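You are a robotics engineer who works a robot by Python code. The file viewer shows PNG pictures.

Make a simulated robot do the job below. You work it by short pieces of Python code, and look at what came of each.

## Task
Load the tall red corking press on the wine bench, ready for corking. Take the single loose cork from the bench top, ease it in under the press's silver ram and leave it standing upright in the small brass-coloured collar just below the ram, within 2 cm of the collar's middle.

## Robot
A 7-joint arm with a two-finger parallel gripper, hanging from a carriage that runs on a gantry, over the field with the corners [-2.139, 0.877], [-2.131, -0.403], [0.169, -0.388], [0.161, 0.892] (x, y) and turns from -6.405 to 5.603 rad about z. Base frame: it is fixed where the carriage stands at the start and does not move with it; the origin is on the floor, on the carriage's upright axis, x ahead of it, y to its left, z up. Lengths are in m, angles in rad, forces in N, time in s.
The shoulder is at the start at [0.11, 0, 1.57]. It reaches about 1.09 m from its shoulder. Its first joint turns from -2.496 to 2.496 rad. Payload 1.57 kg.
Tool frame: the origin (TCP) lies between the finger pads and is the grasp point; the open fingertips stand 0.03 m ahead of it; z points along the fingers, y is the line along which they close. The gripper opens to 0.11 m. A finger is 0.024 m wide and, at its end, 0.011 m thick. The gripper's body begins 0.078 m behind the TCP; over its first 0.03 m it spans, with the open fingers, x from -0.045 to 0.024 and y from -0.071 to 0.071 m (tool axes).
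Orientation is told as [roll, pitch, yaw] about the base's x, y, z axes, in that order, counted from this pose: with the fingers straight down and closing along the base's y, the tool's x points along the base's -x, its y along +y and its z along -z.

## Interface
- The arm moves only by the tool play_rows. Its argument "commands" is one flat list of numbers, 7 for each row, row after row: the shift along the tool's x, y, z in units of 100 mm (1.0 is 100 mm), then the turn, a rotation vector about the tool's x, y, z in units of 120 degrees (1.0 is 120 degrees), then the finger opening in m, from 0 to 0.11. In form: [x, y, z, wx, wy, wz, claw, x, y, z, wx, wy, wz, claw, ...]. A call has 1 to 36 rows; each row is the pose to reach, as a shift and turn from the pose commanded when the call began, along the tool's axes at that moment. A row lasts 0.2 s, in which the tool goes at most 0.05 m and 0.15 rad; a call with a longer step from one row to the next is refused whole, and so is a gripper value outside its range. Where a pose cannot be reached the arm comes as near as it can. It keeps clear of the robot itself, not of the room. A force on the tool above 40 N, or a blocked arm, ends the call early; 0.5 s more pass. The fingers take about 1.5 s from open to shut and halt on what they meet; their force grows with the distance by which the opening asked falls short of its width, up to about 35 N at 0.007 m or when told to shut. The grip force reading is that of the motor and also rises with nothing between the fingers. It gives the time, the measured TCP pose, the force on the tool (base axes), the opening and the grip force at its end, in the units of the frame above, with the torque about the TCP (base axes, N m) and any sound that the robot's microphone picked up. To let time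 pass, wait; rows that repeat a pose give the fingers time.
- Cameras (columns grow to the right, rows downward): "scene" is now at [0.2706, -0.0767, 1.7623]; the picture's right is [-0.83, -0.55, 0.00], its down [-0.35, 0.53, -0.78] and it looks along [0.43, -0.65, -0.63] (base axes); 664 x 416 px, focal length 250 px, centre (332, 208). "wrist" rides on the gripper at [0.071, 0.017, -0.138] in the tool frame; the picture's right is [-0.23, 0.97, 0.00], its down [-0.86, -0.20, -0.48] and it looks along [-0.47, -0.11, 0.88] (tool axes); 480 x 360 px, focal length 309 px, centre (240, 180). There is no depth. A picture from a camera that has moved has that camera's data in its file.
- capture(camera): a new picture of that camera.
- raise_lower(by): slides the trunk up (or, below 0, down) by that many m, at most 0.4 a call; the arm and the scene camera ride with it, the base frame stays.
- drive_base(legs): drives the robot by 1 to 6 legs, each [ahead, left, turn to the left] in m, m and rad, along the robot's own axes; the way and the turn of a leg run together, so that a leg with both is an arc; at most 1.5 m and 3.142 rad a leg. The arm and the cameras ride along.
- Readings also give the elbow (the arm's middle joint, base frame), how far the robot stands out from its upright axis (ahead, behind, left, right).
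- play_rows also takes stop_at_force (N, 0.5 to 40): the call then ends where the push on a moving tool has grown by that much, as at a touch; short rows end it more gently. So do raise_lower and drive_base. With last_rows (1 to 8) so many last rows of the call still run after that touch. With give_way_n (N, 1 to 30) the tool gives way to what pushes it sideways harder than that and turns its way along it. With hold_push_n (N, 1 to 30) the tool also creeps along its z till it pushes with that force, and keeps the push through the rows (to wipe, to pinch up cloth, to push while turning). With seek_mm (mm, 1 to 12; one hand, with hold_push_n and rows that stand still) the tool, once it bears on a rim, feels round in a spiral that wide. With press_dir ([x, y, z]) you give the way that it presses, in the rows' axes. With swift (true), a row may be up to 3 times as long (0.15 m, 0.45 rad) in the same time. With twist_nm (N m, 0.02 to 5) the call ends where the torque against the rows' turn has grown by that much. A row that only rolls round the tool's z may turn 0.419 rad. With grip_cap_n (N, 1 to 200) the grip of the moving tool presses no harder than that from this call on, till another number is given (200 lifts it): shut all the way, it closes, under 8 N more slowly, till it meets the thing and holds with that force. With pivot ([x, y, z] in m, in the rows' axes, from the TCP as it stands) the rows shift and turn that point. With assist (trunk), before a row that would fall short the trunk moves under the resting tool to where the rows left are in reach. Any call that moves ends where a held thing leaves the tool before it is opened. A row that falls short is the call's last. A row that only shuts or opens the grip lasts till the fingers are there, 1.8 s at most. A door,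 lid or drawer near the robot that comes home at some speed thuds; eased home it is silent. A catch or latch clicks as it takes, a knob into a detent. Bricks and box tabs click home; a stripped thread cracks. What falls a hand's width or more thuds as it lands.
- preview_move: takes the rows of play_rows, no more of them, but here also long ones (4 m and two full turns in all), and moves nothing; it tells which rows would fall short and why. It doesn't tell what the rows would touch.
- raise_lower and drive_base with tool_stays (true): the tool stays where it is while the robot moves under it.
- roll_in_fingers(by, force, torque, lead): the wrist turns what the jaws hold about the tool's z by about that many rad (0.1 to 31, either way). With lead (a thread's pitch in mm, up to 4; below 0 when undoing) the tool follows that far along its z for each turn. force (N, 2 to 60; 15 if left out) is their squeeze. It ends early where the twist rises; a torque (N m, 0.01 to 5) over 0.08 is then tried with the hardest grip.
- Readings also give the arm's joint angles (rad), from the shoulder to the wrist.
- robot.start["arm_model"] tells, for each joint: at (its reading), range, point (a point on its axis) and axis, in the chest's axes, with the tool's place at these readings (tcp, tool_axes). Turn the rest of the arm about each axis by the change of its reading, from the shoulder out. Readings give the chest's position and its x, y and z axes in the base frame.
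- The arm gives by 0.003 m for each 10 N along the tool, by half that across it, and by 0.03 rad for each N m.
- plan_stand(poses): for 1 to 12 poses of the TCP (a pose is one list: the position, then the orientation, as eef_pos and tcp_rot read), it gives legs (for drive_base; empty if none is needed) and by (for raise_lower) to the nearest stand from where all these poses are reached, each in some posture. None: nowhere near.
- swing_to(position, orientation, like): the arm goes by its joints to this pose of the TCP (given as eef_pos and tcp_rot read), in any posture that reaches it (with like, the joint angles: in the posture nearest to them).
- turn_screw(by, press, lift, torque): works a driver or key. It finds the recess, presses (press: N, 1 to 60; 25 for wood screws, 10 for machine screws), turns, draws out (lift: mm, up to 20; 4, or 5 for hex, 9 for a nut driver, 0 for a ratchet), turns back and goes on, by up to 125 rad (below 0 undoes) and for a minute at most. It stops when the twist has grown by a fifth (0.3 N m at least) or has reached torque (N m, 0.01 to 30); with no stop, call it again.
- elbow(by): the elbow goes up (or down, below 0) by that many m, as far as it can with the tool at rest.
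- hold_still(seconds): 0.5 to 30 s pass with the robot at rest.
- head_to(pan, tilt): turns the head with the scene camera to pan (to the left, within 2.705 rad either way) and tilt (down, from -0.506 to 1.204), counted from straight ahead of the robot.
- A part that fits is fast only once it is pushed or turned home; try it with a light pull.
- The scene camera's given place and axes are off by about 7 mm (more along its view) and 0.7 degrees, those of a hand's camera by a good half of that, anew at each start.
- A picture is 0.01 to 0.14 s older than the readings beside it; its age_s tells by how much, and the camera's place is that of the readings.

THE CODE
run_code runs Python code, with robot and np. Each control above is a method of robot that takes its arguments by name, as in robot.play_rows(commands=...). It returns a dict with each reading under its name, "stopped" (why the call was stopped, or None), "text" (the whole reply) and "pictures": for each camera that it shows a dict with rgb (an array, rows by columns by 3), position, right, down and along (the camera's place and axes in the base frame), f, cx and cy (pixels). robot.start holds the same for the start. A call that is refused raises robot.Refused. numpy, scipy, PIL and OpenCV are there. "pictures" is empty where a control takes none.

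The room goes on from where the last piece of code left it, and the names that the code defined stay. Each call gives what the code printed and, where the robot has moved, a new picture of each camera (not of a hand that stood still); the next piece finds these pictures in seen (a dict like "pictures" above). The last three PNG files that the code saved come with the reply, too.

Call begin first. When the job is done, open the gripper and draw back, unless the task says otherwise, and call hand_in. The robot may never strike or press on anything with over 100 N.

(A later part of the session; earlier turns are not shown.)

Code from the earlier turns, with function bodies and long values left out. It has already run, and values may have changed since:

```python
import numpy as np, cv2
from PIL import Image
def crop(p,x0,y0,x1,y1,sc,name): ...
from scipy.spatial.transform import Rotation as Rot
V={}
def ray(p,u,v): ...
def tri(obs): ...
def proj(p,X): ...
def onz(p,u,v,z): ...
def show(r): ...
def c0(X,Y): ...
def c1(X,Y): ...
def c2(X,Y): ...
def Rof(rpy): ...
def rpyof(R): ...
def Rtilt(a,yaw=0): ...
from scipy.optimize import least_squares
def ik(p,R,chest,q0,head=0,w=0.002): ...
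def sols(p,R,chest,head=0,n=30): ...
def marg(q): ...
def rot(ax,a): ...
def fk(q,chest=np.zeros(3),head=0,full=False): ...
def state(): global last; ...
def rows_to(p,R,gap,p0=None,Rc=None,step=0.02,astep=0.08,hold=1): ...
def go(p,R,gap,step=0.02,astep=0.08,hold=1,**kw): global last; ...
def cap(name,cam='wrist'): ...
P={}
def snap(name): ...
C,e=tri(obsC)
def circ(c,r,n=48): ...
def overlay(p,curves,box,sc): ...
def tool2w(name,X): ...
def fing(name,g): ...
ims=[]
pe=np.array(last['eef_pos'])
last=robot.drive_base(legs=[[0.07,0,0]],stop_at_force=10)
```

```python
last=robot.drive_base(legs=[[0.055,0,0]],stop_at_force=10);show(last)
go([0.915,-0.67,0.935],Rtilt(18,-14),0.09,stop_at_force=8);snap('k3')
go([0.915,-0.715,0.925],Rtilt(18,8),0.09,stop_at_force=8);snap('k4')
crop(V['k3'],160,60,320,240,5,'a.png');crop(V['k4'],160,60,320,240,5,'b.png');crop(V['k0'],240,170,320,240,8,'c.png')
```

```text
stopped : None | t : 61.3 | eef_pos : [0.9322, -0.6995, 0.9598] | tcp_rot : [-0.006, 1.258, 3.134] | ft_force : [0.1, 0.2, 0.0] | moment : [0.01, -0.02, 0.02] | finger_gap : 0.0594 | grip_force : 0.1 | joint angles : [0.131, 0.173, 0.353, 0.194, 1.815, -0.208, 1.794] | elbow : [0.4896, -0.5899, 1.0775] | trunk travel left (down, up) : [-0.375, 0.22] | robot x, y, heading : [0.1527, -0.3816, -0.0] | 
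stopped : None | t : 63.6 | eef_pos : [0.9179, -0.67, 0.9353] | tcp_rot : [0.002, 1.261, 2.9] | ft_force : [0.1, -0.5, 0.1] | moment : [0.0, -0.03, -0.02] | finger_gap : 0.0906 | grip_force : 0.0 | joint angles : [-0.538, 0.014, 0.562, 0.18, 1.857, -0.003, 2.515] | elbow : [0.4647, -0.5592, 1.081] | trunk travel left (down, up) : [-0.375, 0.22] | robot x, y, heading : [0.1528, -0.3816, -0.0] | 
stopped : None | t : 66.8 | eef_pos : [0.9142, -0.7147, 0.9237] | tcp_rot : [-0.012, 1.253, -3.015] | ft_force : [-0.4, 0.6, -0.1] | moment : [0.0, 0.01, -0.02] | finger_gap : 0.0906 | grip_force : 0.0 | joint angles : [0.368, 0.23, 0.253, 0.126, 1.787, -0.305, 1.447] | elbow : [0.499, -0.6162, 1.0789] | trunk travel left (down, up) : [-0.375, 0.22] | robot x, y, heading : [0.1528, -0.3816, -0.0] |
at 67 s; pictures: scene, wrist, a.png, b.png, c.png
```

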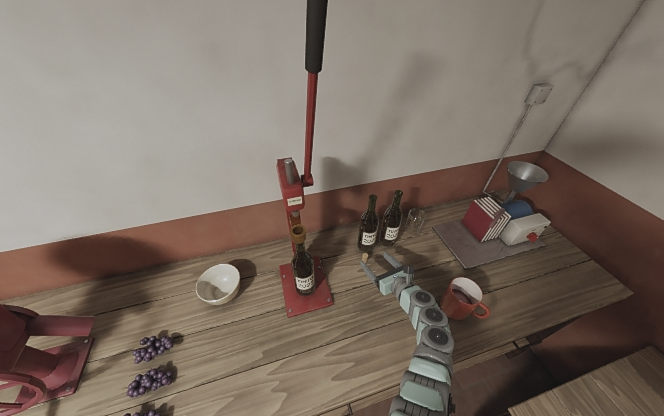

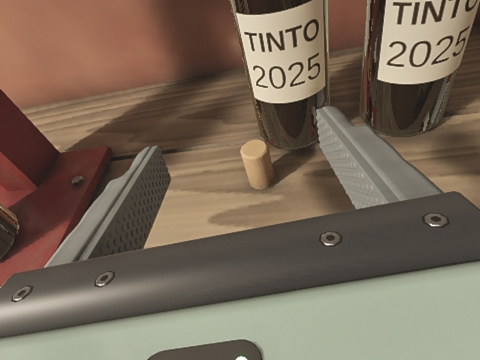

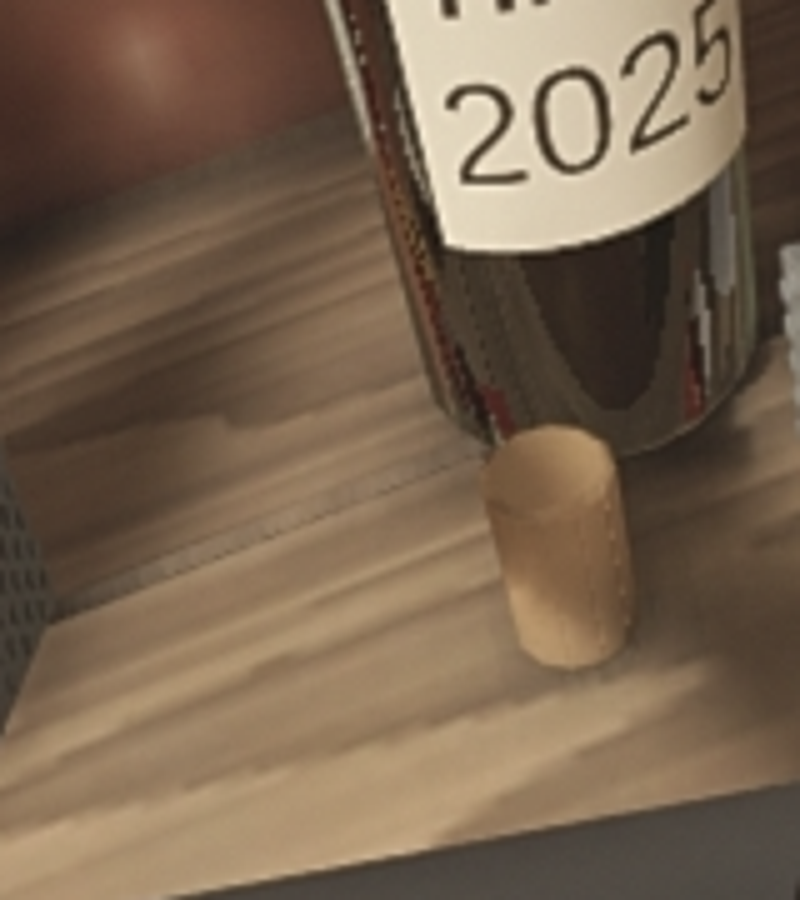

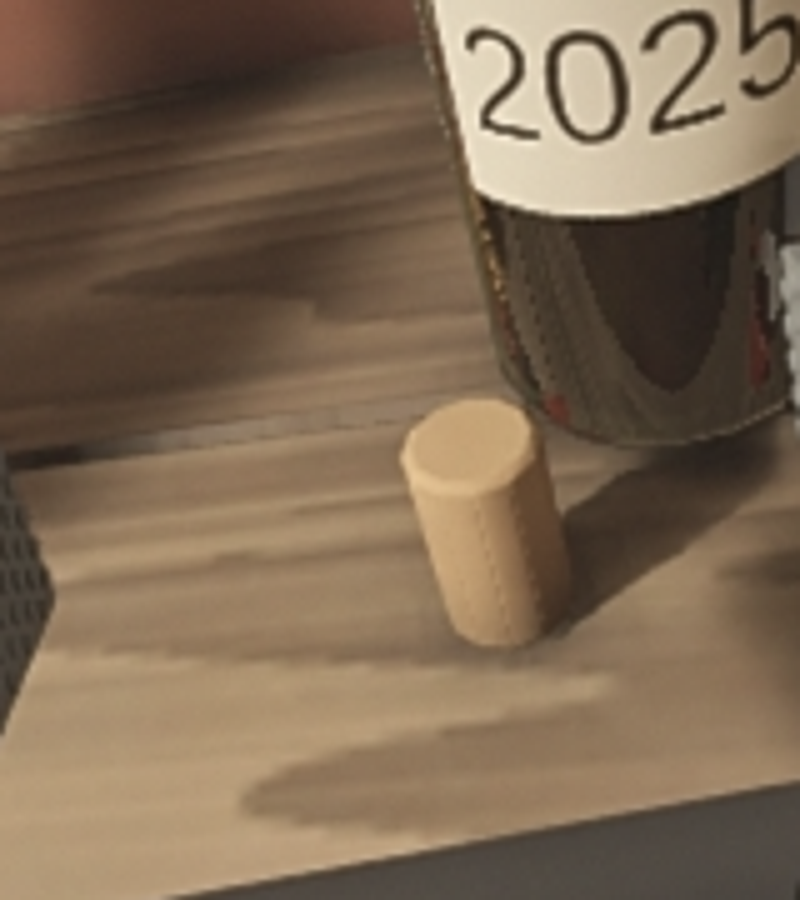

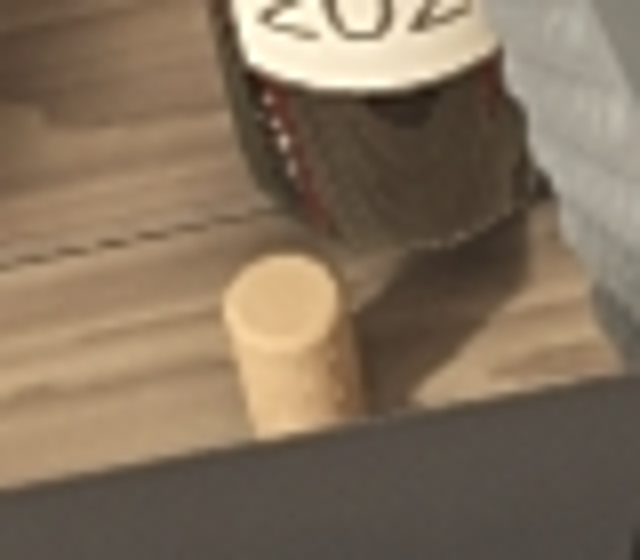

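```python
obsK=[('k0',240+281/8,170+298/8),('k1',160+467/5,60+262/5),('k2',160+501/5,60+464/5),('k3',160+549/5,60+468/5),('k4',160+469/5,60+442/5)]
print(tri([(V[n],u,v) for n,u,v in obsK]))
# nominal camera in the tool frame (mean)
Ts=[]
for n in P:
    p0,Rt=P[n];Ts.append(np.r_[Rt.T@(V[n]['position']-p0),Rt.T@V[n]['right'],Rt.T@V[n]['down'],Rt.T@V[n]['along']])
Ts=np.array(Ts);Tm=Ts.mean(0);print(Tm,Ts.std(0)*1000)
def corr(p,x):
    Rc=np.c_[p['right'],p['down'],p['along']]
    q=dict(p);q['position']=np.array(p['position'])+Rc@x[:3];Rn=Rc@Rot.from_rotvec(x[3:6]).as_matrix()
    q['right'],q['down'],q['along']=Rn.T;return q
camT={'position':Tm[:3],'right':Tm[3:6],'down':Tm[6:9],'along':Tm[9:],'f':308.7,'cx':240,'cy':180}
oC=[('w2',140+471/5,662/5),('w3',763/3,364/3),('w4',627/3,395/3),('w5',709/3,409/3),('g2',100+480/4,80+3/4)]
# finger tip corners: (tool x, side, gap, u, v); side +1 is the picture's right
fo=[(0.012,-1,0.11,100+167/4,80+277/4),(-0.012,-1,0.11,100+226/4,80+410/4),(0.012,1,0.11,100+937/4,80+103/4),(-0.012,1,0.11,100+946/4,80+254/4),
(0.012,-1,0.0598,100+332/4,80+240/4),(-0.012,-1,0.0598,100+380/4,80+372/4),(0.012,1,0.0598,100+753/4,80+145/4),
(0.012,-1,0.0246,100+450/4,80+213/4),(-0.012,-1,0.0246,100+491/4,80+345/4),(0.012,1,0.0246,100+630/4,80+172/4)]
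def res(x):
    o=list(x[:3]/0.003)+list(x[3:6]/0.006)
    for n,u,v in obsK: o+=list((proj(corr(V[n],x),x[6:9])-[u,v])/1.0)
    for n,u,v in oC: o+=list((proj(corr(V[n],x),x[9:12])-[u,v])/1.0)
    for tx,sg,g,u,v in fo: o+=list((proj(corr(camT,x),[tx,sg*(g/2+x[12]),0.03+x[13]])-[u,v])/1.0)
    o+=[x[12]/0.001,x[13]/0.001]
    return np.array(o)
x0=np.r_[np.zeros(6),0.99,-0.7,0.89,C,0,0]
sol=least_squares(res,x0);xc=sol.x;print(xc[:6]*1000,xc[6:9]*1000,xc[9:12]*1000,xc[12:]*1000);print(sol.fun)
print(np.sqrt(np.diag(np.linalg.inv(sol.jac.T@sol.jac)))*1000)
K=xc[6:9]
ims=[overlay(corr(V[n],xc),[circ(K-[0,0,0.001],0.012),circ(K-[0,0,0.044],0.0115)],(220,95,300,205),6) for n in ['k1','k2','k3','k4']]
Image.fromarray(np.hstack(ims)).save('a.png')
```

```text
(array([ 0.999, -0.71 ,  0.867]), [array([0.3, 0.8]), array([-0.4,  1. ]), array([-0.2, -0.9]), array([-0.7, -1.7]), array([0.7, 0.1])])
[ 0.071  0.018 -0.138 -0.227  0.974 -0.    -0.855 -0.199 -0.478 -0.466 -0.109  0.878] [0.851 0.373 0.657 0.728 0.182 1.375 0.653 0.971 1.212 1.118 1.336 0.681]
[-1.036  2.378  0.775 -7.499 -0.713 -0.109] [ 996.535 -707.18   863.274] [ 940.031 -443.265 1163.672] [1.109 0.204]
[-0.345  0.793  0.258 -1.25  -0.119 -0.018  0.268  0.079 -0.385  0.858 -0.296 -0.62   0.099 -0.813  0.12   0.625  0.775 -1.403 -0.357  0.307 -0.509  0.385
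  0.314  0.124 -0.274  0.641  0.782 -1.174  0.395 -0.066 -0.863 -0.355  0.332  1.267 -0.069 -0.958  0.111  1.434  0.067 -0.776 -0.489 -0.712 -0.173  2.434
  0.069 -0.65   1.109  0.204]
[0.834 0.906 1.458 4.208 4.241 3.476 2.382 0.696 2.151 1.767 0.711 1.226 0.32  0.946]
at 67 s; pictures: a.png
```

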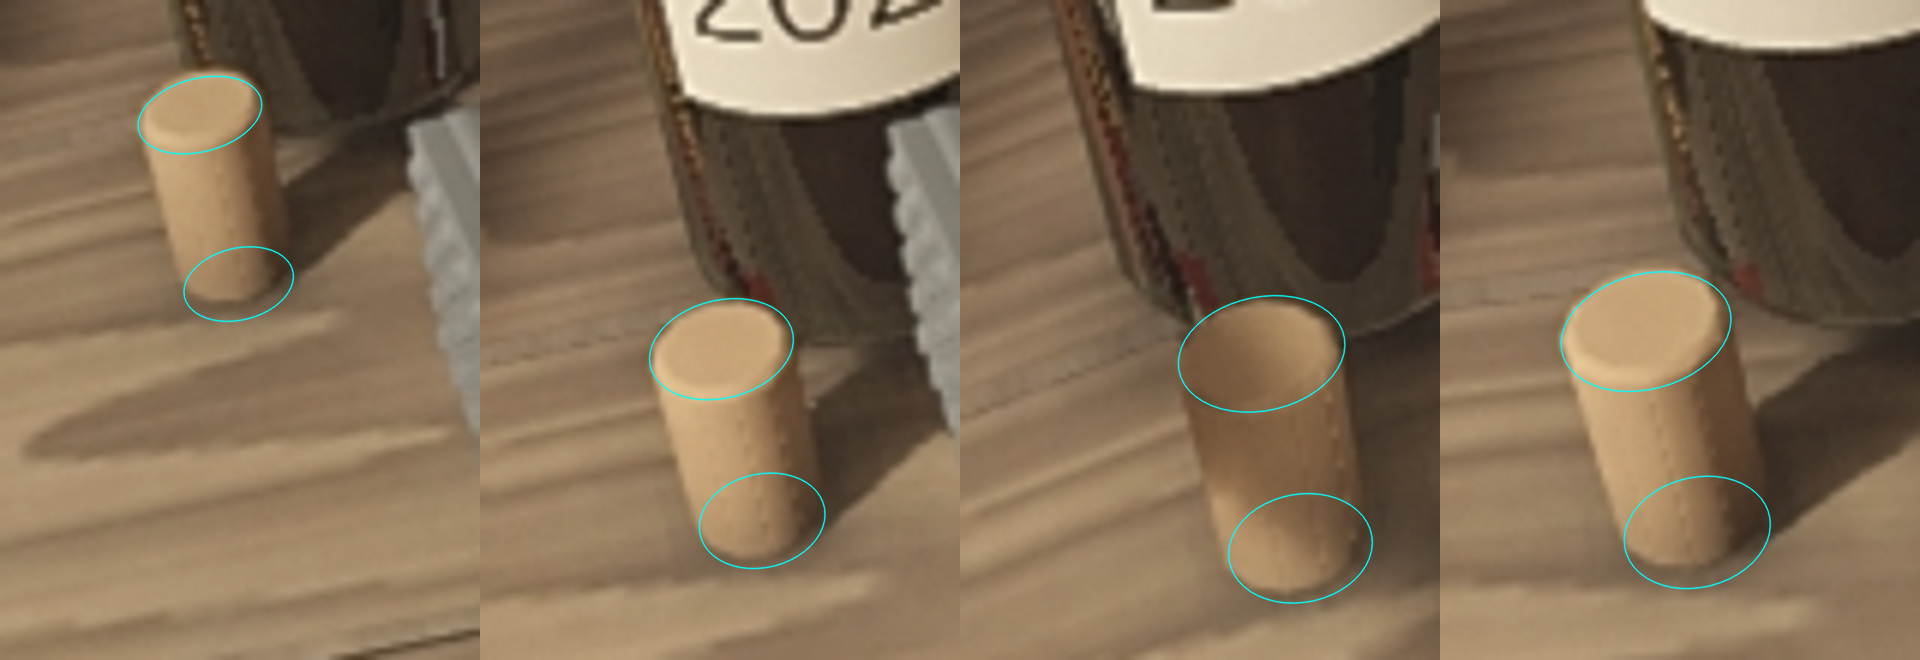

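```python
Rg=Rtilt(18,0)
off=np.array([-0.002,0,0.016])
pg=K-Rg@off;print(pg)
go(pg-Rg@[0,0,0.045],Rg,0.055,stop_at_force=6);snap('k5')
print(fk(np.array(last['joint angles']),np.array(last['chest position']),full=True)[2][8:])
im=overlay(corr(V['k5'],xc),[circ(K-[0,0,0.001],0.012),circ(K-[0,0,0.042],0.011)],(160,80,320,240),6);Image.fromarray(im).save('a.png')
```

```text
[ 0.982 -0.707  0.87 ]
stopped : None | t : 69.9 | eef_pos : [0.9387, -0.7085, 0.8864] | tcp_rot : [-0.005, 1.26, 3.139] | ft_force : [-0.1, -0.3, 0.7] | moment : [-0.01, 0.0, 0.01] | finger_gap : 0.0555 | grip_force : 0.0 | joint angles : [0.447, 0.241, 0.143, 0.098, 1.831, -0.232, 1.269] | elbow : [0.5206, -0.5901, 1.0623] | trunk travel left (down, up) : [-0.375, 0.22] | robot x, y, heading : [0.1528, -0.3816, -0.0] | 
[[ 0.481 -0.552  1.093]
 [ 0.521 -0.591  1.061]
 [ 0.565 -0.631  1.034]
 [ 0.606 -0.667  1.009]
 [ 0.659 -0.695  0.983]
 [ 0.718 -0.71   0.96 ]
 [ 0.775 -0.71   0.942]
 [ 0.94  -0.709  0.89 ]]
at 70 s; pictures: scene, wrist, a.png
```

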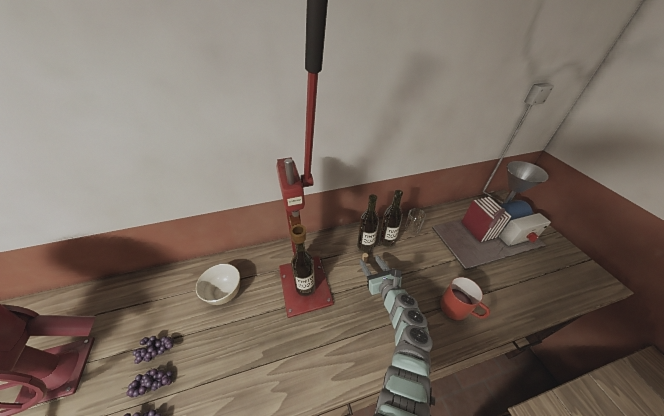

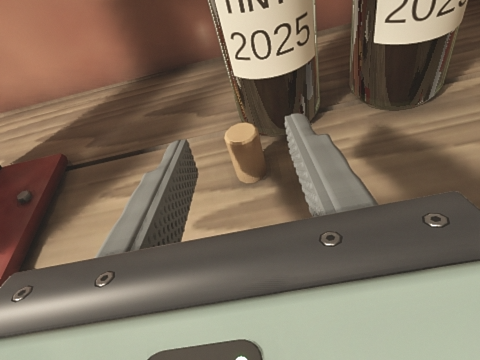

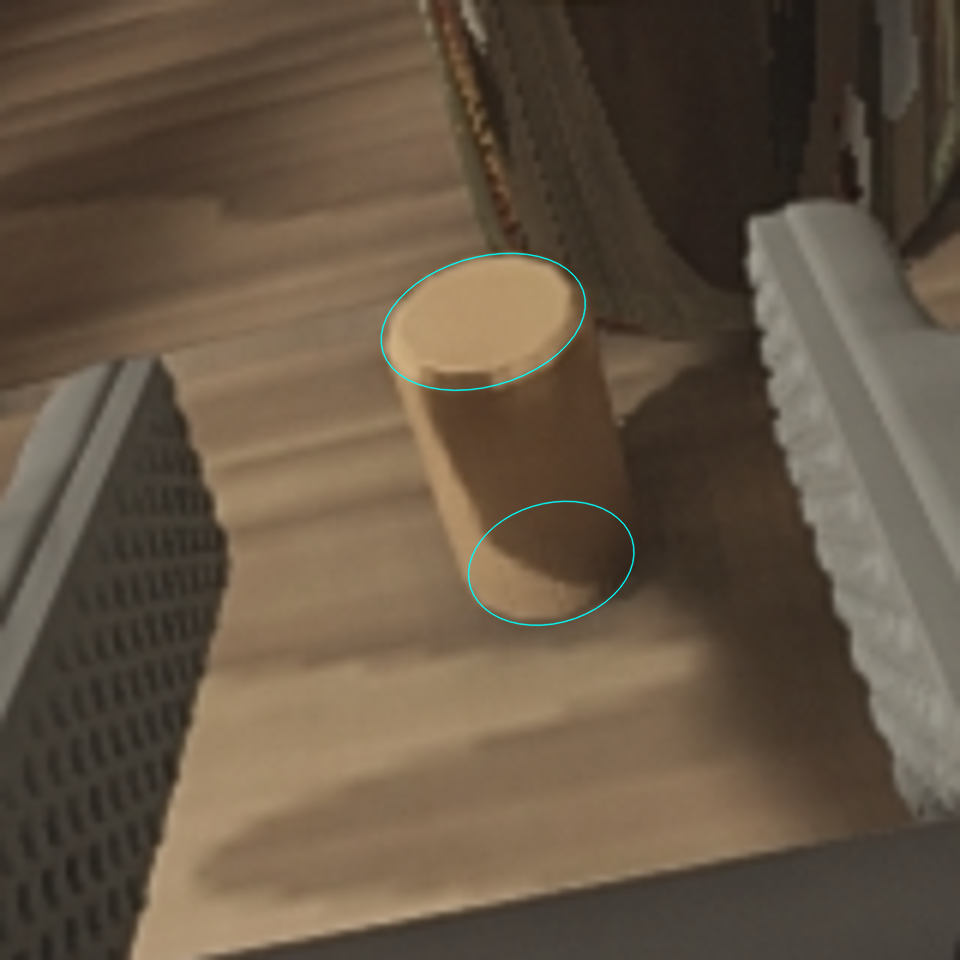

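```python
go(pg,Rg,0.055,step=0.01,stop_at_force=5,hold=2);snap('k6')
print(last['eef_pos'],'cork top in tool',P['k6'][1].T@(K-P['k6'][0]))
im=overlay(corr(V['k6'],xc),[circ(K-[0,0,0.001],0.012),circ(K-[0,0,0.042],0.011)],(160,90,320,250),6);Image.fromarray(im).save('a.png')
```

```text
stopped : None | t : 72.0 | eef_pos : [0.9604, -0.707, 0.8766] | tcp_rot : [-0.005, 1.26, 3.139] | ft_force : [0.4, -0.3, -0.1] | moment : [-0.04, -0.05, 0.0] | finger_gap : 0.0555 | grip_force : 0.0 | joint angles : [0.632, 0.321, 0.026, -0.023, 1.974, -0.239, 0.853] | elbow : [0.5593, -0.6113, 1.0899] | trunk travel left (down, up) : [-0.375, 0.22] | robot x, y, heading : [0.1528, -0.3816, -0.0] | 
t: 72.0
eef_pos: [0.9604, -0.707, 0.8766]
tcp_rot: [-0.005, 1.26, 3.139]
ft_force: [0.4, -0.3, -0.1]
moment: [-0.04, -0.05, 0.0]
finger_gap: 0.0555
grip_force: 0.0
joint angles: [0.632, 0.321, 0.026, -0.023, 1.974, -0.239, 0.853]
elbow: [0.5593, -0.6113, 1.0899]
out of reach, approached as far as the arm can: row 3 (row 3: the arm can't take that pose from this posture; short by 0.004 m and 0.0 rad)
joints allow a turn about the tool's z of: [2.269, -3.84]
trunk travel left (down, up): [-0.375, 0.22]
robot x, y, heading: [0.1528, -0.3816, -0.0]
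stands out: [0.837, 0.14, 0.106, 0.395]
chest position: [0.1564, -0.3785, 1.4372]
chest axes: [[1.0, 0.0016, 0.0001], [-0.0016, 1.0, -0.0001], [-0.0001, 0.0001, 1.0]]
head pan, tilt: [-0.298, 0.75]
[0.9608, -0.7066, 0.8768] cork top in tool [-0.002  0.001  0.038]
at 73 s; pictures: scene, wrist, a.png
```

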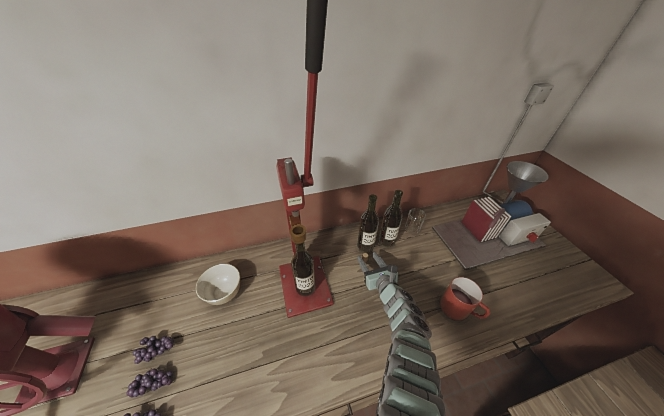

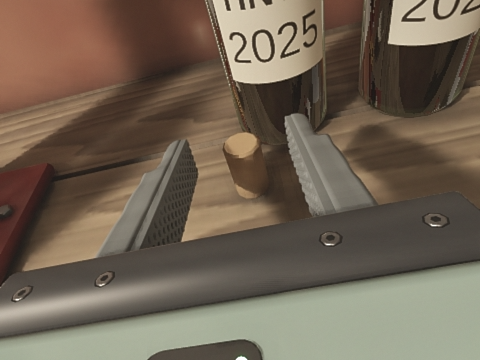

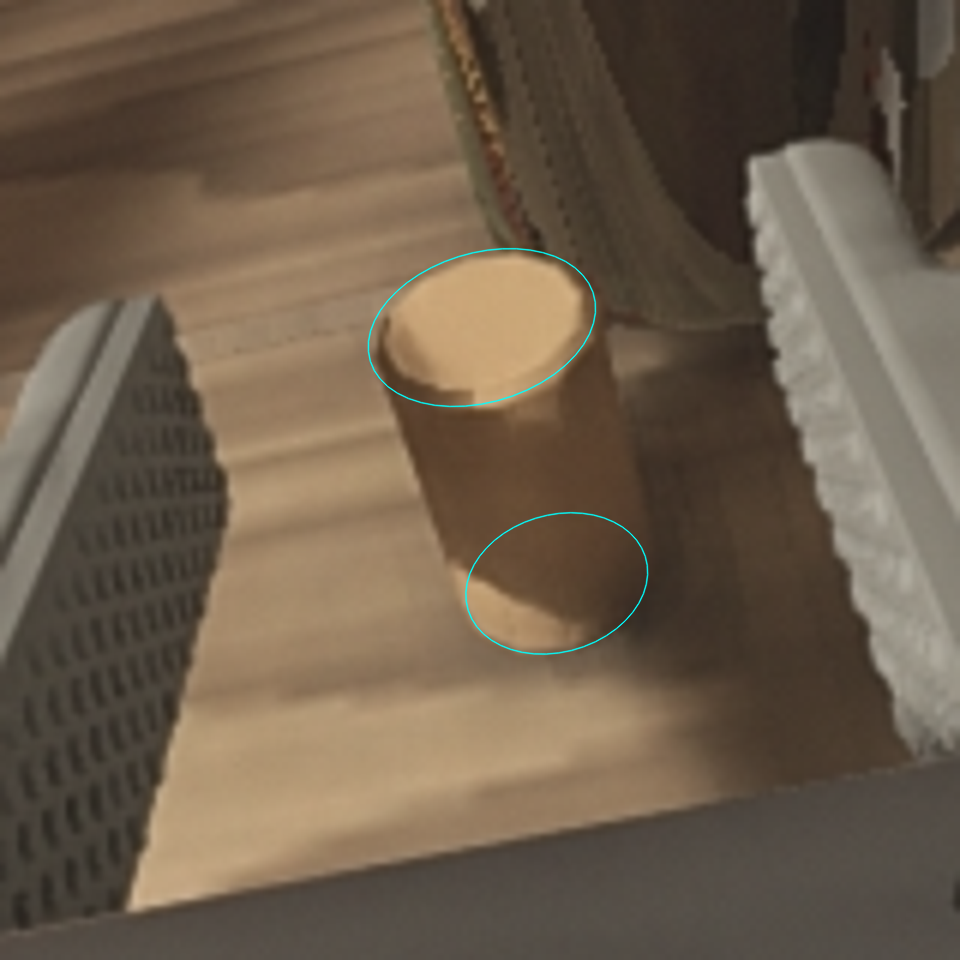

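```python
go(pg-Rg@[0,0,0.045],Rg,0.055,step=0.01)
last=robot.raise_lower(by=-0.075,tool_stays=True);show(last)
print(fk(np.array(last['joint angles']),np.array(last['chest position']),full=True)[2][8:])
print(robot.preview_move(commands=rows_to(pg,Rg,0.055,step=0.01))['text'])
```

```text
stopped : None | t : 73.8 | eef_pos : [0.9394, -0.7079, 0.8836] | tcp_rot : [0.023, 1.252, -3.125] | ft_force : [0.3, 0.0, 0.8] | moment : [0.01, 0.03, 0.02] | finger_gap : 0.0555 | grip_force : 0.1 | joint angles : [0.658, 0.237, 0.024, 0.113, 1.609, -0.218, 1.311] | elbow : [0.5164, -0.5924, 1.0537] | trunk travel left (down, up) : [-0.375, 0.22] | robot x, y, heading : [0.1528, -0.3816, -0.0] | 
stopped : None | t : 75.6 | eef_pos : [0.9392, -0.7081, 0.8834] | tcp_rot : [0.01, 1.254, -3.137] | ft_force : [0.2, -0.1, 0.7] | moment : [-0.01, 0.0, -0.01] | finger_gap : 0.0555 | grip_force : 0.0 | joint angles : [0.513, 0.195, 0.126, 0.232, 1.335, -0.234, 1.89] | elbow : [0.5022, -0.5889, 0.9868] | trunk travel left (down, up) : [-0.3, 0.295] | robot x, y, heading : [0.1528, -0.3816, -0.0] | 
[[ 0.452 -0.546  1.005]
 [ 0.499 -0.587  0.988]
 [ 0.55  -0.627  0.985]
 [ 0.598 -0.664  0.982]
 [ 0.656 -0.692  0.973]
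 [ 0.717 -0.707  0.958]
 [ 0.774 -0.707  0.94 ]
 [ 0.939 -0.707  0.886]]
every row is in reach
at 76 s; pictures: scene, wrist
```

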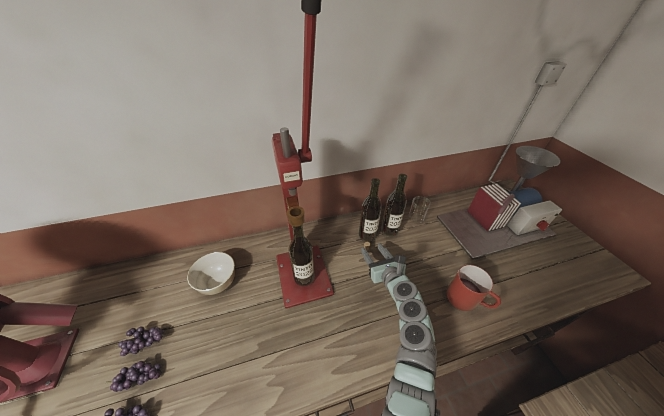

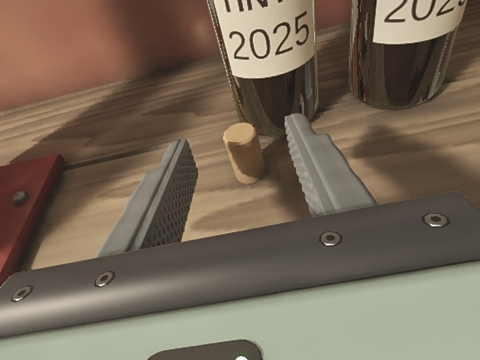

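```python
go(pg,Rg,0.055,step=0.01,stop_at_force=5,hold=2);snap('k7')
print(last['eef_pos'],'cork top in tool',P['k7'][1].T@(K-P['k7'][0])*1000)
im=overlay(corr(V['k7'],xc),[circ(K-[0,0,0.001],0.012),circ(K-[0,0,0.042],0.011)],(160,90,320,250),6);Image.fromarray(im).save('a.png')
```

```text
stopped : None | t : 78.2 | eef_pos : [0.9821, -0.7057, 0.871] | tcp_rot : [0.009, 1.259, -3.134] | ft_force : [0.3, -1.4, 0.3] | moment : [0.0, 0.02, 0.0] | finger_gap : 0.0555 | grip_force : 0.1 | joint angles : [0.588, 0.255, 0.038, 0.145, 1.403, -0.211, 1.613] | elbow : [0.5468, -0.5932, 1.007] | trunk travel left (down, up) : [-0.3, 0.295] | robot x, y, heading : [0.1528, -0.3816, -0.0] | 
[0.9822, -0.7056, 0.8708] cork top in tool [-2.769  1.545 15.956]
at 79 s; pictures: scene, wrist, a.png
```

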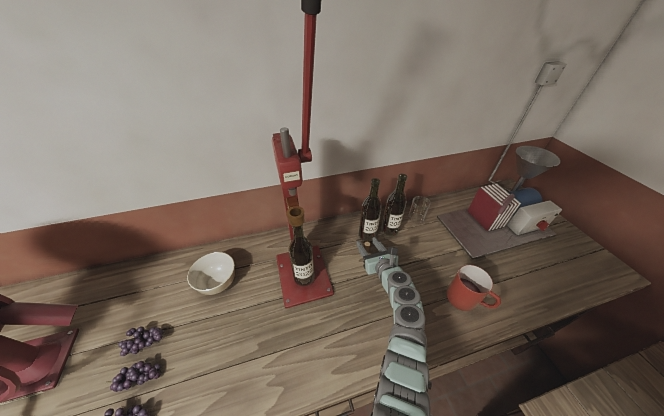

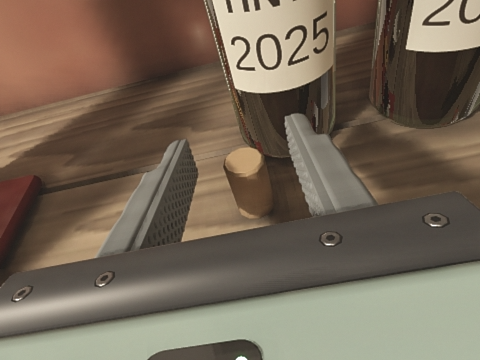

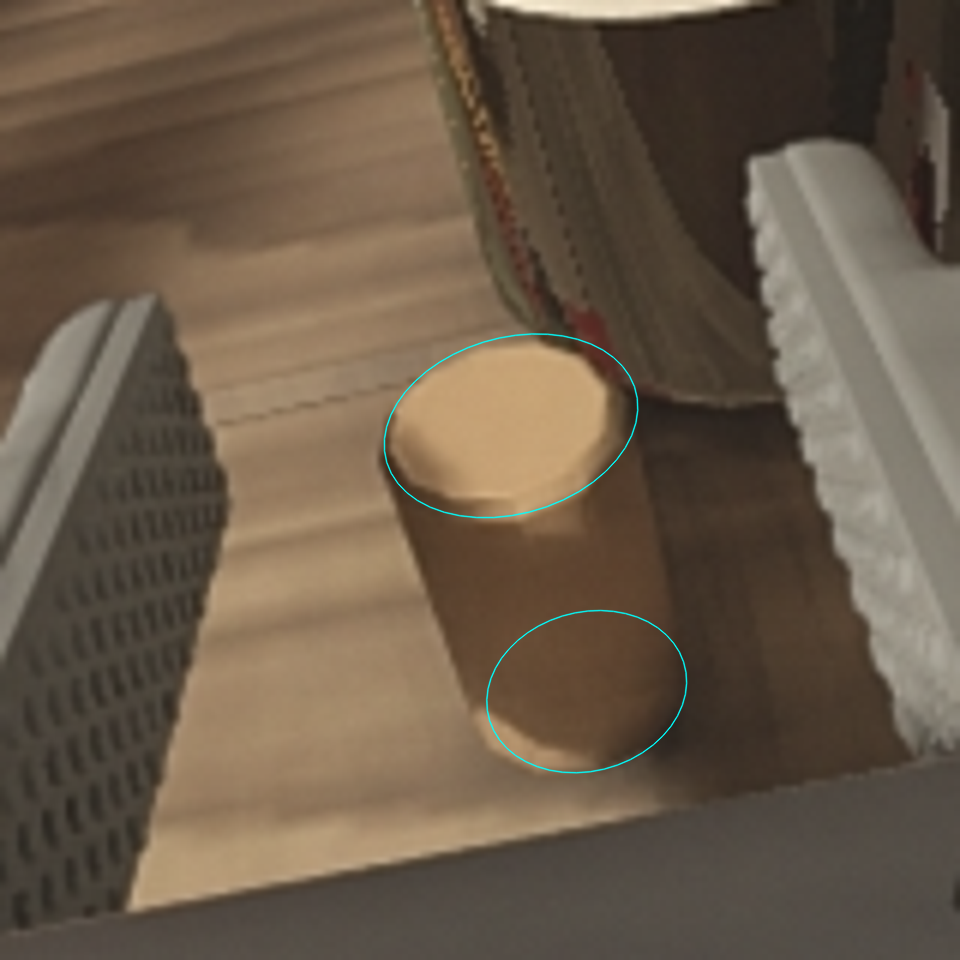

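```python
last=robot.play_rows(commands=[-0.02,0.007,0.005,0,0,0,0.055]*2);show(last)
last=robot.play_rows(commands=[0,0,0,0,0,0,0.034]*2);show(last)
last=robot.play_rows(commands=[0,0,0,0,0,0,0.0]*4,grip_cap_n=12);show(last)
snap('k8');show(last)
print('cork top in tool',P['k8'][1].T@(K-P['k8'][0])*1000)
im=overlay(corr(V['k8'],xc),[circ(K-[0,0,0.001],0.012),circ(K-[0,0,0.042],0.011)],(160,90,320,250),6);Image.fromarray(im).save('a.png')
```

```text
stopped : None | t : 79.1 | eef_pos : [0.9819, -0.7078, 0.8683] | tcp_rot : [0.011, 1.257, -3.134] | ft_force : [-0.3, -0.3, 0.9] | moment : [0.01, -0.01, 0.01] | finger_gap : 0.0555 | grip_force : 0.0 | joint angles : [0.599, 0.257, 0.033, 0.14, 1.414, -0.211, 1.592] | elbow : [0.5507, -0.5934, 1.0086] | trunk travel left (down, up) : [-0.3, 0.295] | robot x, y, heading : [0.1528, -0.3816, -0.0] | 
stopped : None | t : 80.1 | eef_pos : [0.9822, -0.7075, 0.8687] | tcp_rot : [0.011, 1.259, -3.134] | ft_force : [0.9, 0.7, -0.2] | moment : [0.02, -0.02, -0.04] | finger_gap : 0.0346 | grip_force : 0.0 | joint angles : [0.597, 0.257, 0.035, 0.14, 1.412, -0.211, 1.592] | elbow : [0.5507, -0.5934, 1.0086] | trunk travel left (down, up) : [-0.3, 0.295] | robot x, y, heading : [0.1528, -0.3816, -0.0] | 
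stopped : None | t : 82.3 | eef_pos : [0.9822, -0.7077, 0.8688] | tcp_rot : [0.011, 1.259, -3.134] | ft_force : [-0.4, 0.0, -0.4] | moment : [0.01, -0.01, 0.0] | finger_gap : 0.0231 | grip_force : 9.9 | joint angles : [0.597, 0.257, 0.035, 0.14, 1.412, -0.211, 1.592] | elbow : [0.5507, -0.5934, 1.0086] | trunk travel left (down, up) : [-0.3, 0.295] | robot x, y, heading : [0.1528, -0.3816, -0.0] | 
stopped : None | t : 82.8 | eef_pos : [0.9822, -0.7076, 0.8688] | tcp_rot : [0.011, 1.259, -3.134] | ft_force : [-0.1, 0.7, -0.4] | moment : [0.01, 0.0, 0.0] | finger_gap : 0.0231 | grip_force : 10.4 | joint angles : [0.597, 0.257, 0.035, 0.14, 1.412, -0.211, 1.592] | elbow : [0.5507, -0.5934, 1.0086] | trunk travel left (down, up) : [-0.3, 0.295] | robot x, y, heading : [0.1528, -0.3816, -0.0] | 
cork top in tool [-0.861 -0.48  15.338]
at 83 s; pictures: scene, wrist, a.png
```

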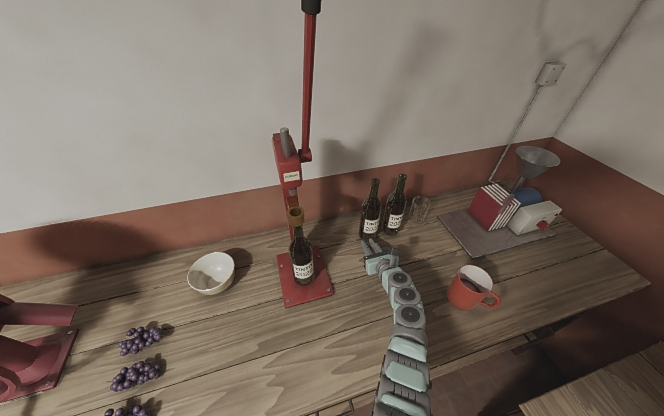

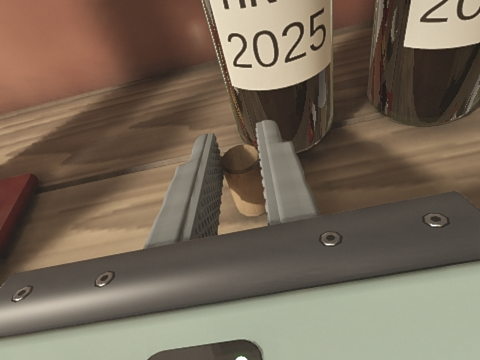

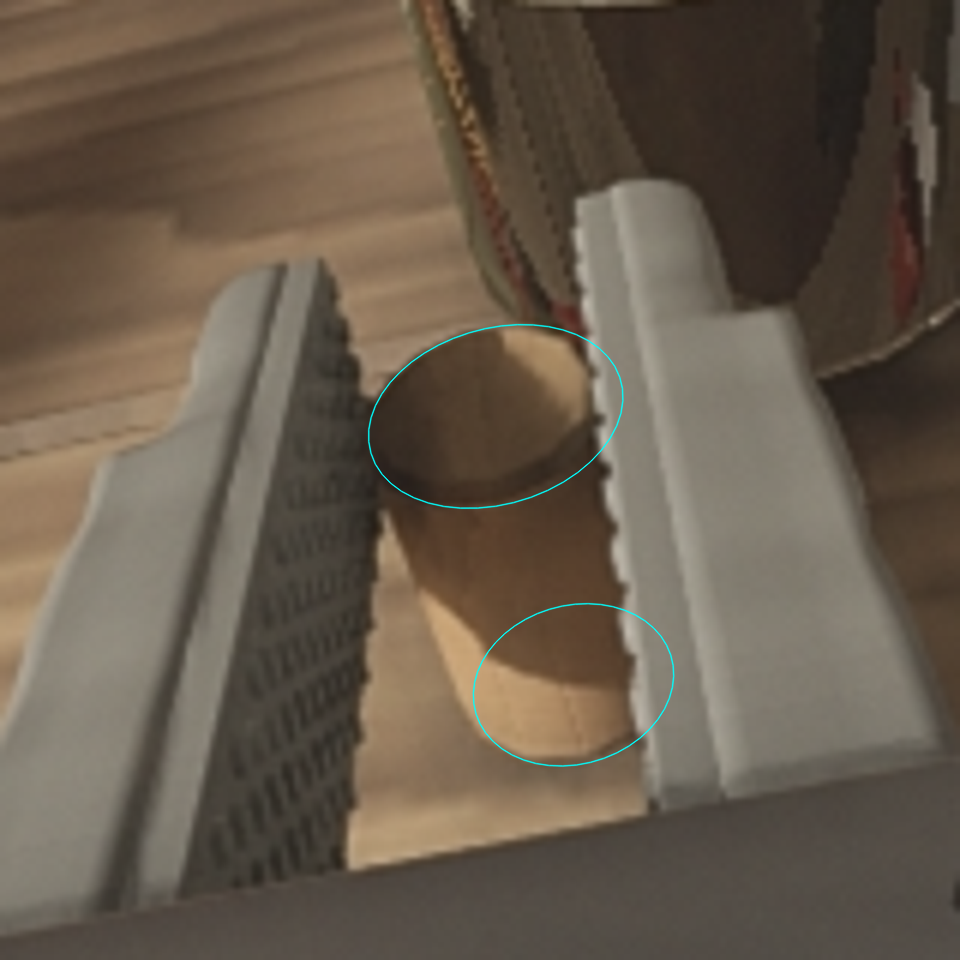

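```python
p8,R8=P['k8']
KT=R8.T@(K-p8);KT[1]=0;AXT=R8.T@np.array([0,0,1.])   # cork top and axis in tool
def corkc(name):
    p0,Rt=P[name];t=p0+Rt@KT;a=Rt@AXT
    return [circ(t-0.001*a,0.012),circ(t-0.042*a,0.011)]
go(p8+[0,0,0.03],R8,0.0,step=0.008)
go(p8+[-0.04,0,0.05],R8,0.0,step=0.012)
snap('h1');show(last)
im=overlay(corr(V['h1'],xc),corkc('h1'),(160,90,320,250),6);Image.fromarray(im).save('a.png')
```

```text
stopped : None | t : 83.9 | eef_pos : [0.9816, -0.7075, 0.8985] | tcp_rot : [0.012, 1.255, -3.132] | ft_force : [1.1, -1.2, 0.4] | moment : [0.0, -0.06, 0.02] | finger_gap : 0.0231 | grip_force : 9.9 | joint angles : [0.508, 0.243, 0.094, 0.185, 1.319, -0.222, 1.822] | elbow : [0.5418, -0.5918, 1.011] | trunk travel left (down, up) : [-0.3, 0.295] | robot x, y, heading : [0.1528, -0.3816, -0.0] | 
stopped : None | t : 85.2 | eef_pos : [0.9418, -0.7081, 0.9185] | tcp_rot : [0.001, 1.263, -3.139] | ft_force : [0.1, -0.3, -0.3] | moment : [-0.03, 0.0, -0.01] | finger_gap : 0.0231 | grip_force : 10.2 | joint angles : [0.483, 0.192, 0.159, 0.258, 1.288, -0.246, 2.035] | elbow : [0.4993, -0.5922, 0.9958] | trunk travel left (down, up) : [-0.3, 0.295] | robot x, y, heading : [0.1528, -0.3816, -0.0] | 
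stopped : None | t : 85.7 | eef_pos : [0.9416, -0.7081, 0.9183] | tcp_rot : [-0.003, 1.267, -3.139] | ft_force : [-0.5, -0.3, 0.4] | moment : [0.04, 0.02, -0.03] | finger_gap : 0.0231 | grip_force : 10.1 | joint angles : [0.485, 0.192, 0.157, 0.258, 1.29, -0.246, 2.032] | elbow : [0.4993, -0.5922, 0.9958] | trunk travel left (down, up) : [-0.3, 0.295] | robot x, y, heading : [0.1528, -0.3816, -0.0] |
at 86 s; pictures: scene, wrist, a.png
```

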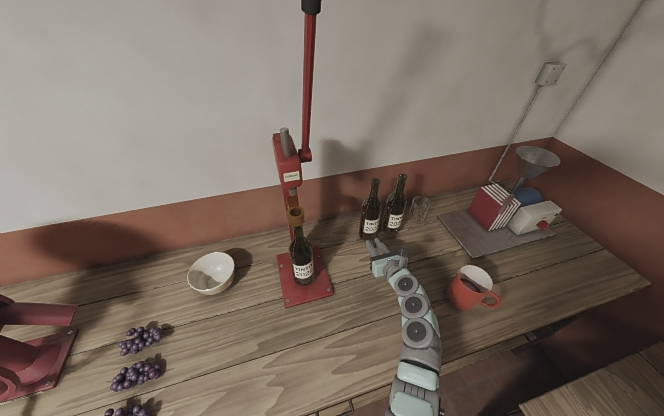

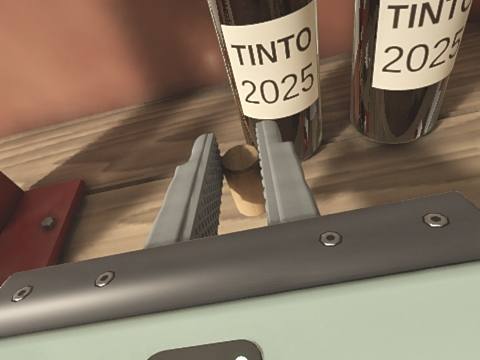

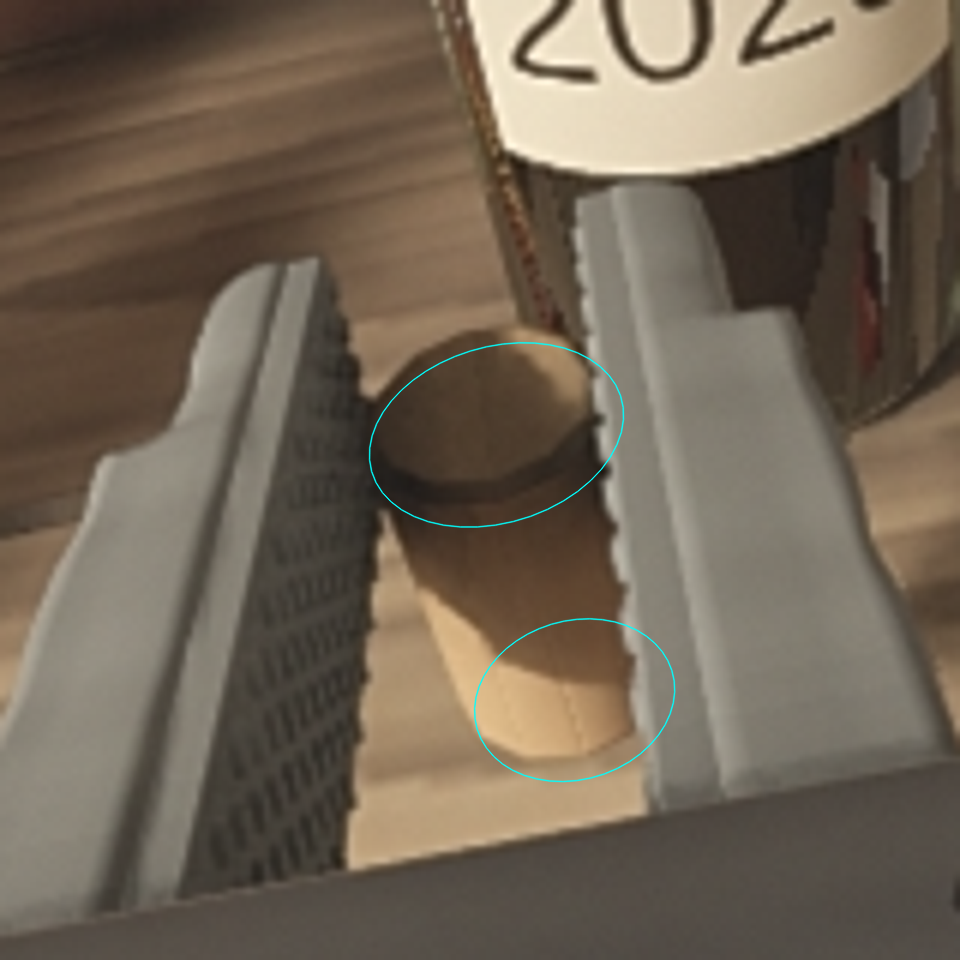

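```python
last=robot.drive_base(legs=[[-0.15,0,0]]);show(last)
last=robot.raise_lower(by=0.27);show(last)
last=robot.drive_base(legs=[[0,0.26,0]]);show(last)
snap('h2')
Cc=xc[9:12].copy()
im=overlay(corr(V['h2'],xc),corkc('h2')+[circ(Cc,0.0157),circ(Cc,0.0235)],(160,30,320,250),4);Image.fromarray(im).save('a.png')
```

```text
stopped : None | t : 87.2 | eef_pos : [0.7928, -0.708, 0.9178] | tcp_rot : [-0.003, 1.267, -3.139] | ft_force : [-0.7, -0.3, 0.0] | moment : [0.04, -0.02, -0.02] | finger_gap : 0.0228 | grip_force : 10.7 | joint angles : [0.485, 0.192, 0.157, 0.258, 1.29, -0.246, 2.032] | elbow : [0.3522, -0.5914, 0.9975] | trunk travel left (down, up) : [-0.301, 0.294] | robot x, y, heading : [0.0011, -0.3767, -0.001] | 
stopped : None | t : 91.2 | eef_pos : [0.7907, -0.7083, 1.1881] | tcp_rot : [-0.003, 1.267, -3.139] | ft_force : [-0.8, 0.5, -0.4] | moment : [0.0, 0.0, -0.01] | finger_gap : 0.0228 | grip_force : 10.5 | joint angles : [0.501, 0.194, 0.147, 0.258, 1.276, -0.248, 2.028] | elbow : [0.3474, -0.5945, 1.265] | trunk travel left (down, up) : [-0.571, 0.024] | robot x, y, heading : [0.0045, -0.3807, 0.004] | 
stopped : None | t : 93.2 | eef_pos : [0.7923, -0.4489, 1.1894] | tcp_rot : [-0.001, 1.267, -3.139] | ft_force : [-0.3, 0.0, -0.5] | moment : [0.0, 0.02, 0.01] | finger_gap : 0.0228 | grip_force : 9.8 | joint angles : [0.497, 0.192, 0.148, 0.26, 1.274, -0.246, 2.033] | elbow : [0.3494, -0.3365, 1.2663] | trunk travel left (down, up) : [-0.571, 0.024] | robot x, y, heading : [0.0047, -0.1208, 0.004] |
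at 94 s; pictures: scene, wrist, a.png
```

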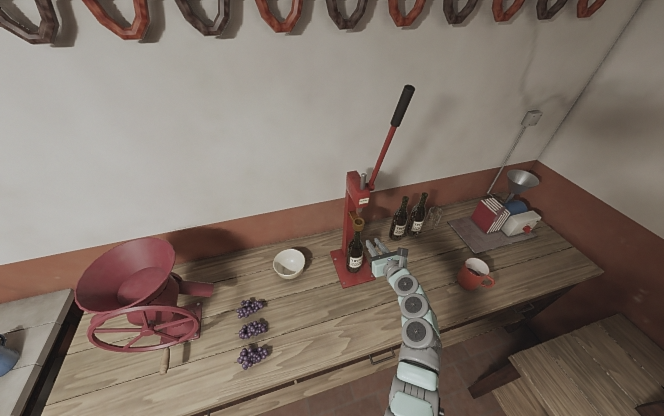

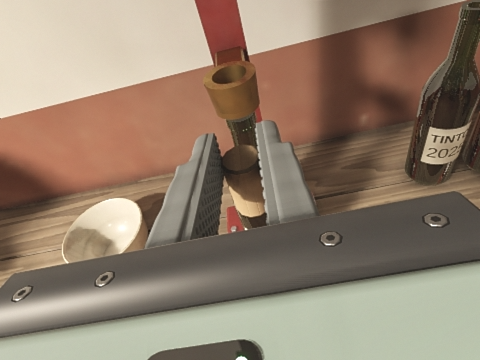

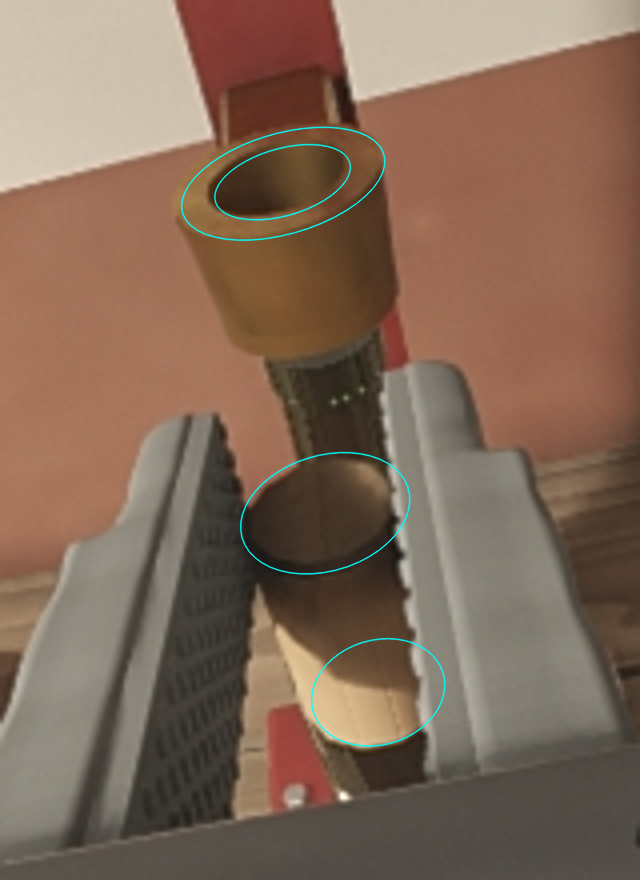

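```python
Rg=R8.copy()
def tcp_for(top): return np.array(top)-Rg@KT
pa=tcp_for(Cc+[0,0,0.043+0.008]);print(pa)
go([0.76,pa[1],pa[2]],Rg,0.0,step=0.012)
last=robot.drive_base(legs=[[0.10,0,0]],stop_at_force=8);show(last)
go([0.868,pa[1],pa[2]],Rg,0.0,step=0.01,stop_at_force=5)
snap('h3');show(last)
print(robot.preview_move(commands=rows_to(pa,Rg,0.0,step=0.01))['text'])
im=overlay(corr(V['h3'],xc),corkc('h3')+[circ(Cc,0.0157),circ(Cc,0.0235),circ(Cc+[0,0,0.067],0.0085)],(160,30,320,250),5);Image.fromarray(im).save('a.png')
```

```text
[ 0.926 -0.443  1.22 ]
stopped : None | t : 95.0 | eef_pos : [0.7599, -0.4437, 1.2196] | tcp_rot : [0.004, 1.258, 3.142] | ft_force : [0.6, -0.2, -0.6] | moment : [0.01, -0.02, 0.01] | finger_gap : 0.0228 | grip_force : 10.3 | joint angles : [0.478, 0.154, 0.215, 0.33, 1.22, -0.262, 2.29] | elbow : [0.3145, -0.3382, 1.2677] | trunk travel left (down, up) : [-0.571, 0.024] | robot x, y, heading : [0.0047, -0.1203, 0.004] | 
stopped : None | t : 97.5 | eef_pos : [0.8608, -0.4429, 1.2187] | tcp_rot : [0.003, 1.261, 3.141] | ft_force : [0.3, 0.6, -0.1] | moment : [-0.02, 0.03, 0.01] | finger_gap : 0.0228 | grip_force : 10.2 | joint angles : [0.478, 0.154, 0.215, 0.33, 1.222, -0.262, 2.286] | elbow : [0.4138, -0.3359, 1.2685] | trunk travel left (down, up) : [-0.571, 0.024] | robot x, y, heading : [0.1076, -0.1241, 0.002] | 
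stopped : None | t : 98.3 | eef_pos : [0.8677, -0.444, 1.2195] | tcp_rot : [-0.001, 1.26, 3.136] | ft_force : [-0.4, 0.2, 0.4] | moment : [-0.03, 0.0, -0.01] | finger_gap : 0.0228 | grip_force : 10.4 | joint angles : [0.469, 0.161, 0.211, 0.323, 1.215, -0.262, 2.279] | elbow : [0.4221, -0.3366, 1.2685] | trunk travel left (down, up) : [-0.571, 0.024] | robot x, y, heading : [0.1074, -0.1241, 0.002] | 
stopped : None | t : 98.8 | eef_pos : [0.8678, -0.444, 1.2197] | tcp_rot : [0.001, 1.26, 3.138] | ft_force : [-0.1, -0.5, -0.3] | moment : [0.0, 0.02, 0.0] | finger_gap : 0.0228 | grip_force : 10.2 | joint angles : [0.469, 0.161, 0.211, 0.323, 1.215, -0.262, 2.279] | elbow : [0.4221, -0.3366, 1.2685] | trunk travel left (down, up) : [-0.571, 0.024] | robot x, y, heading : [0.1074, -0.1241, 0.002] | 
every row is in reach
at 99 s; pictures: scene, wrist, a.png
```

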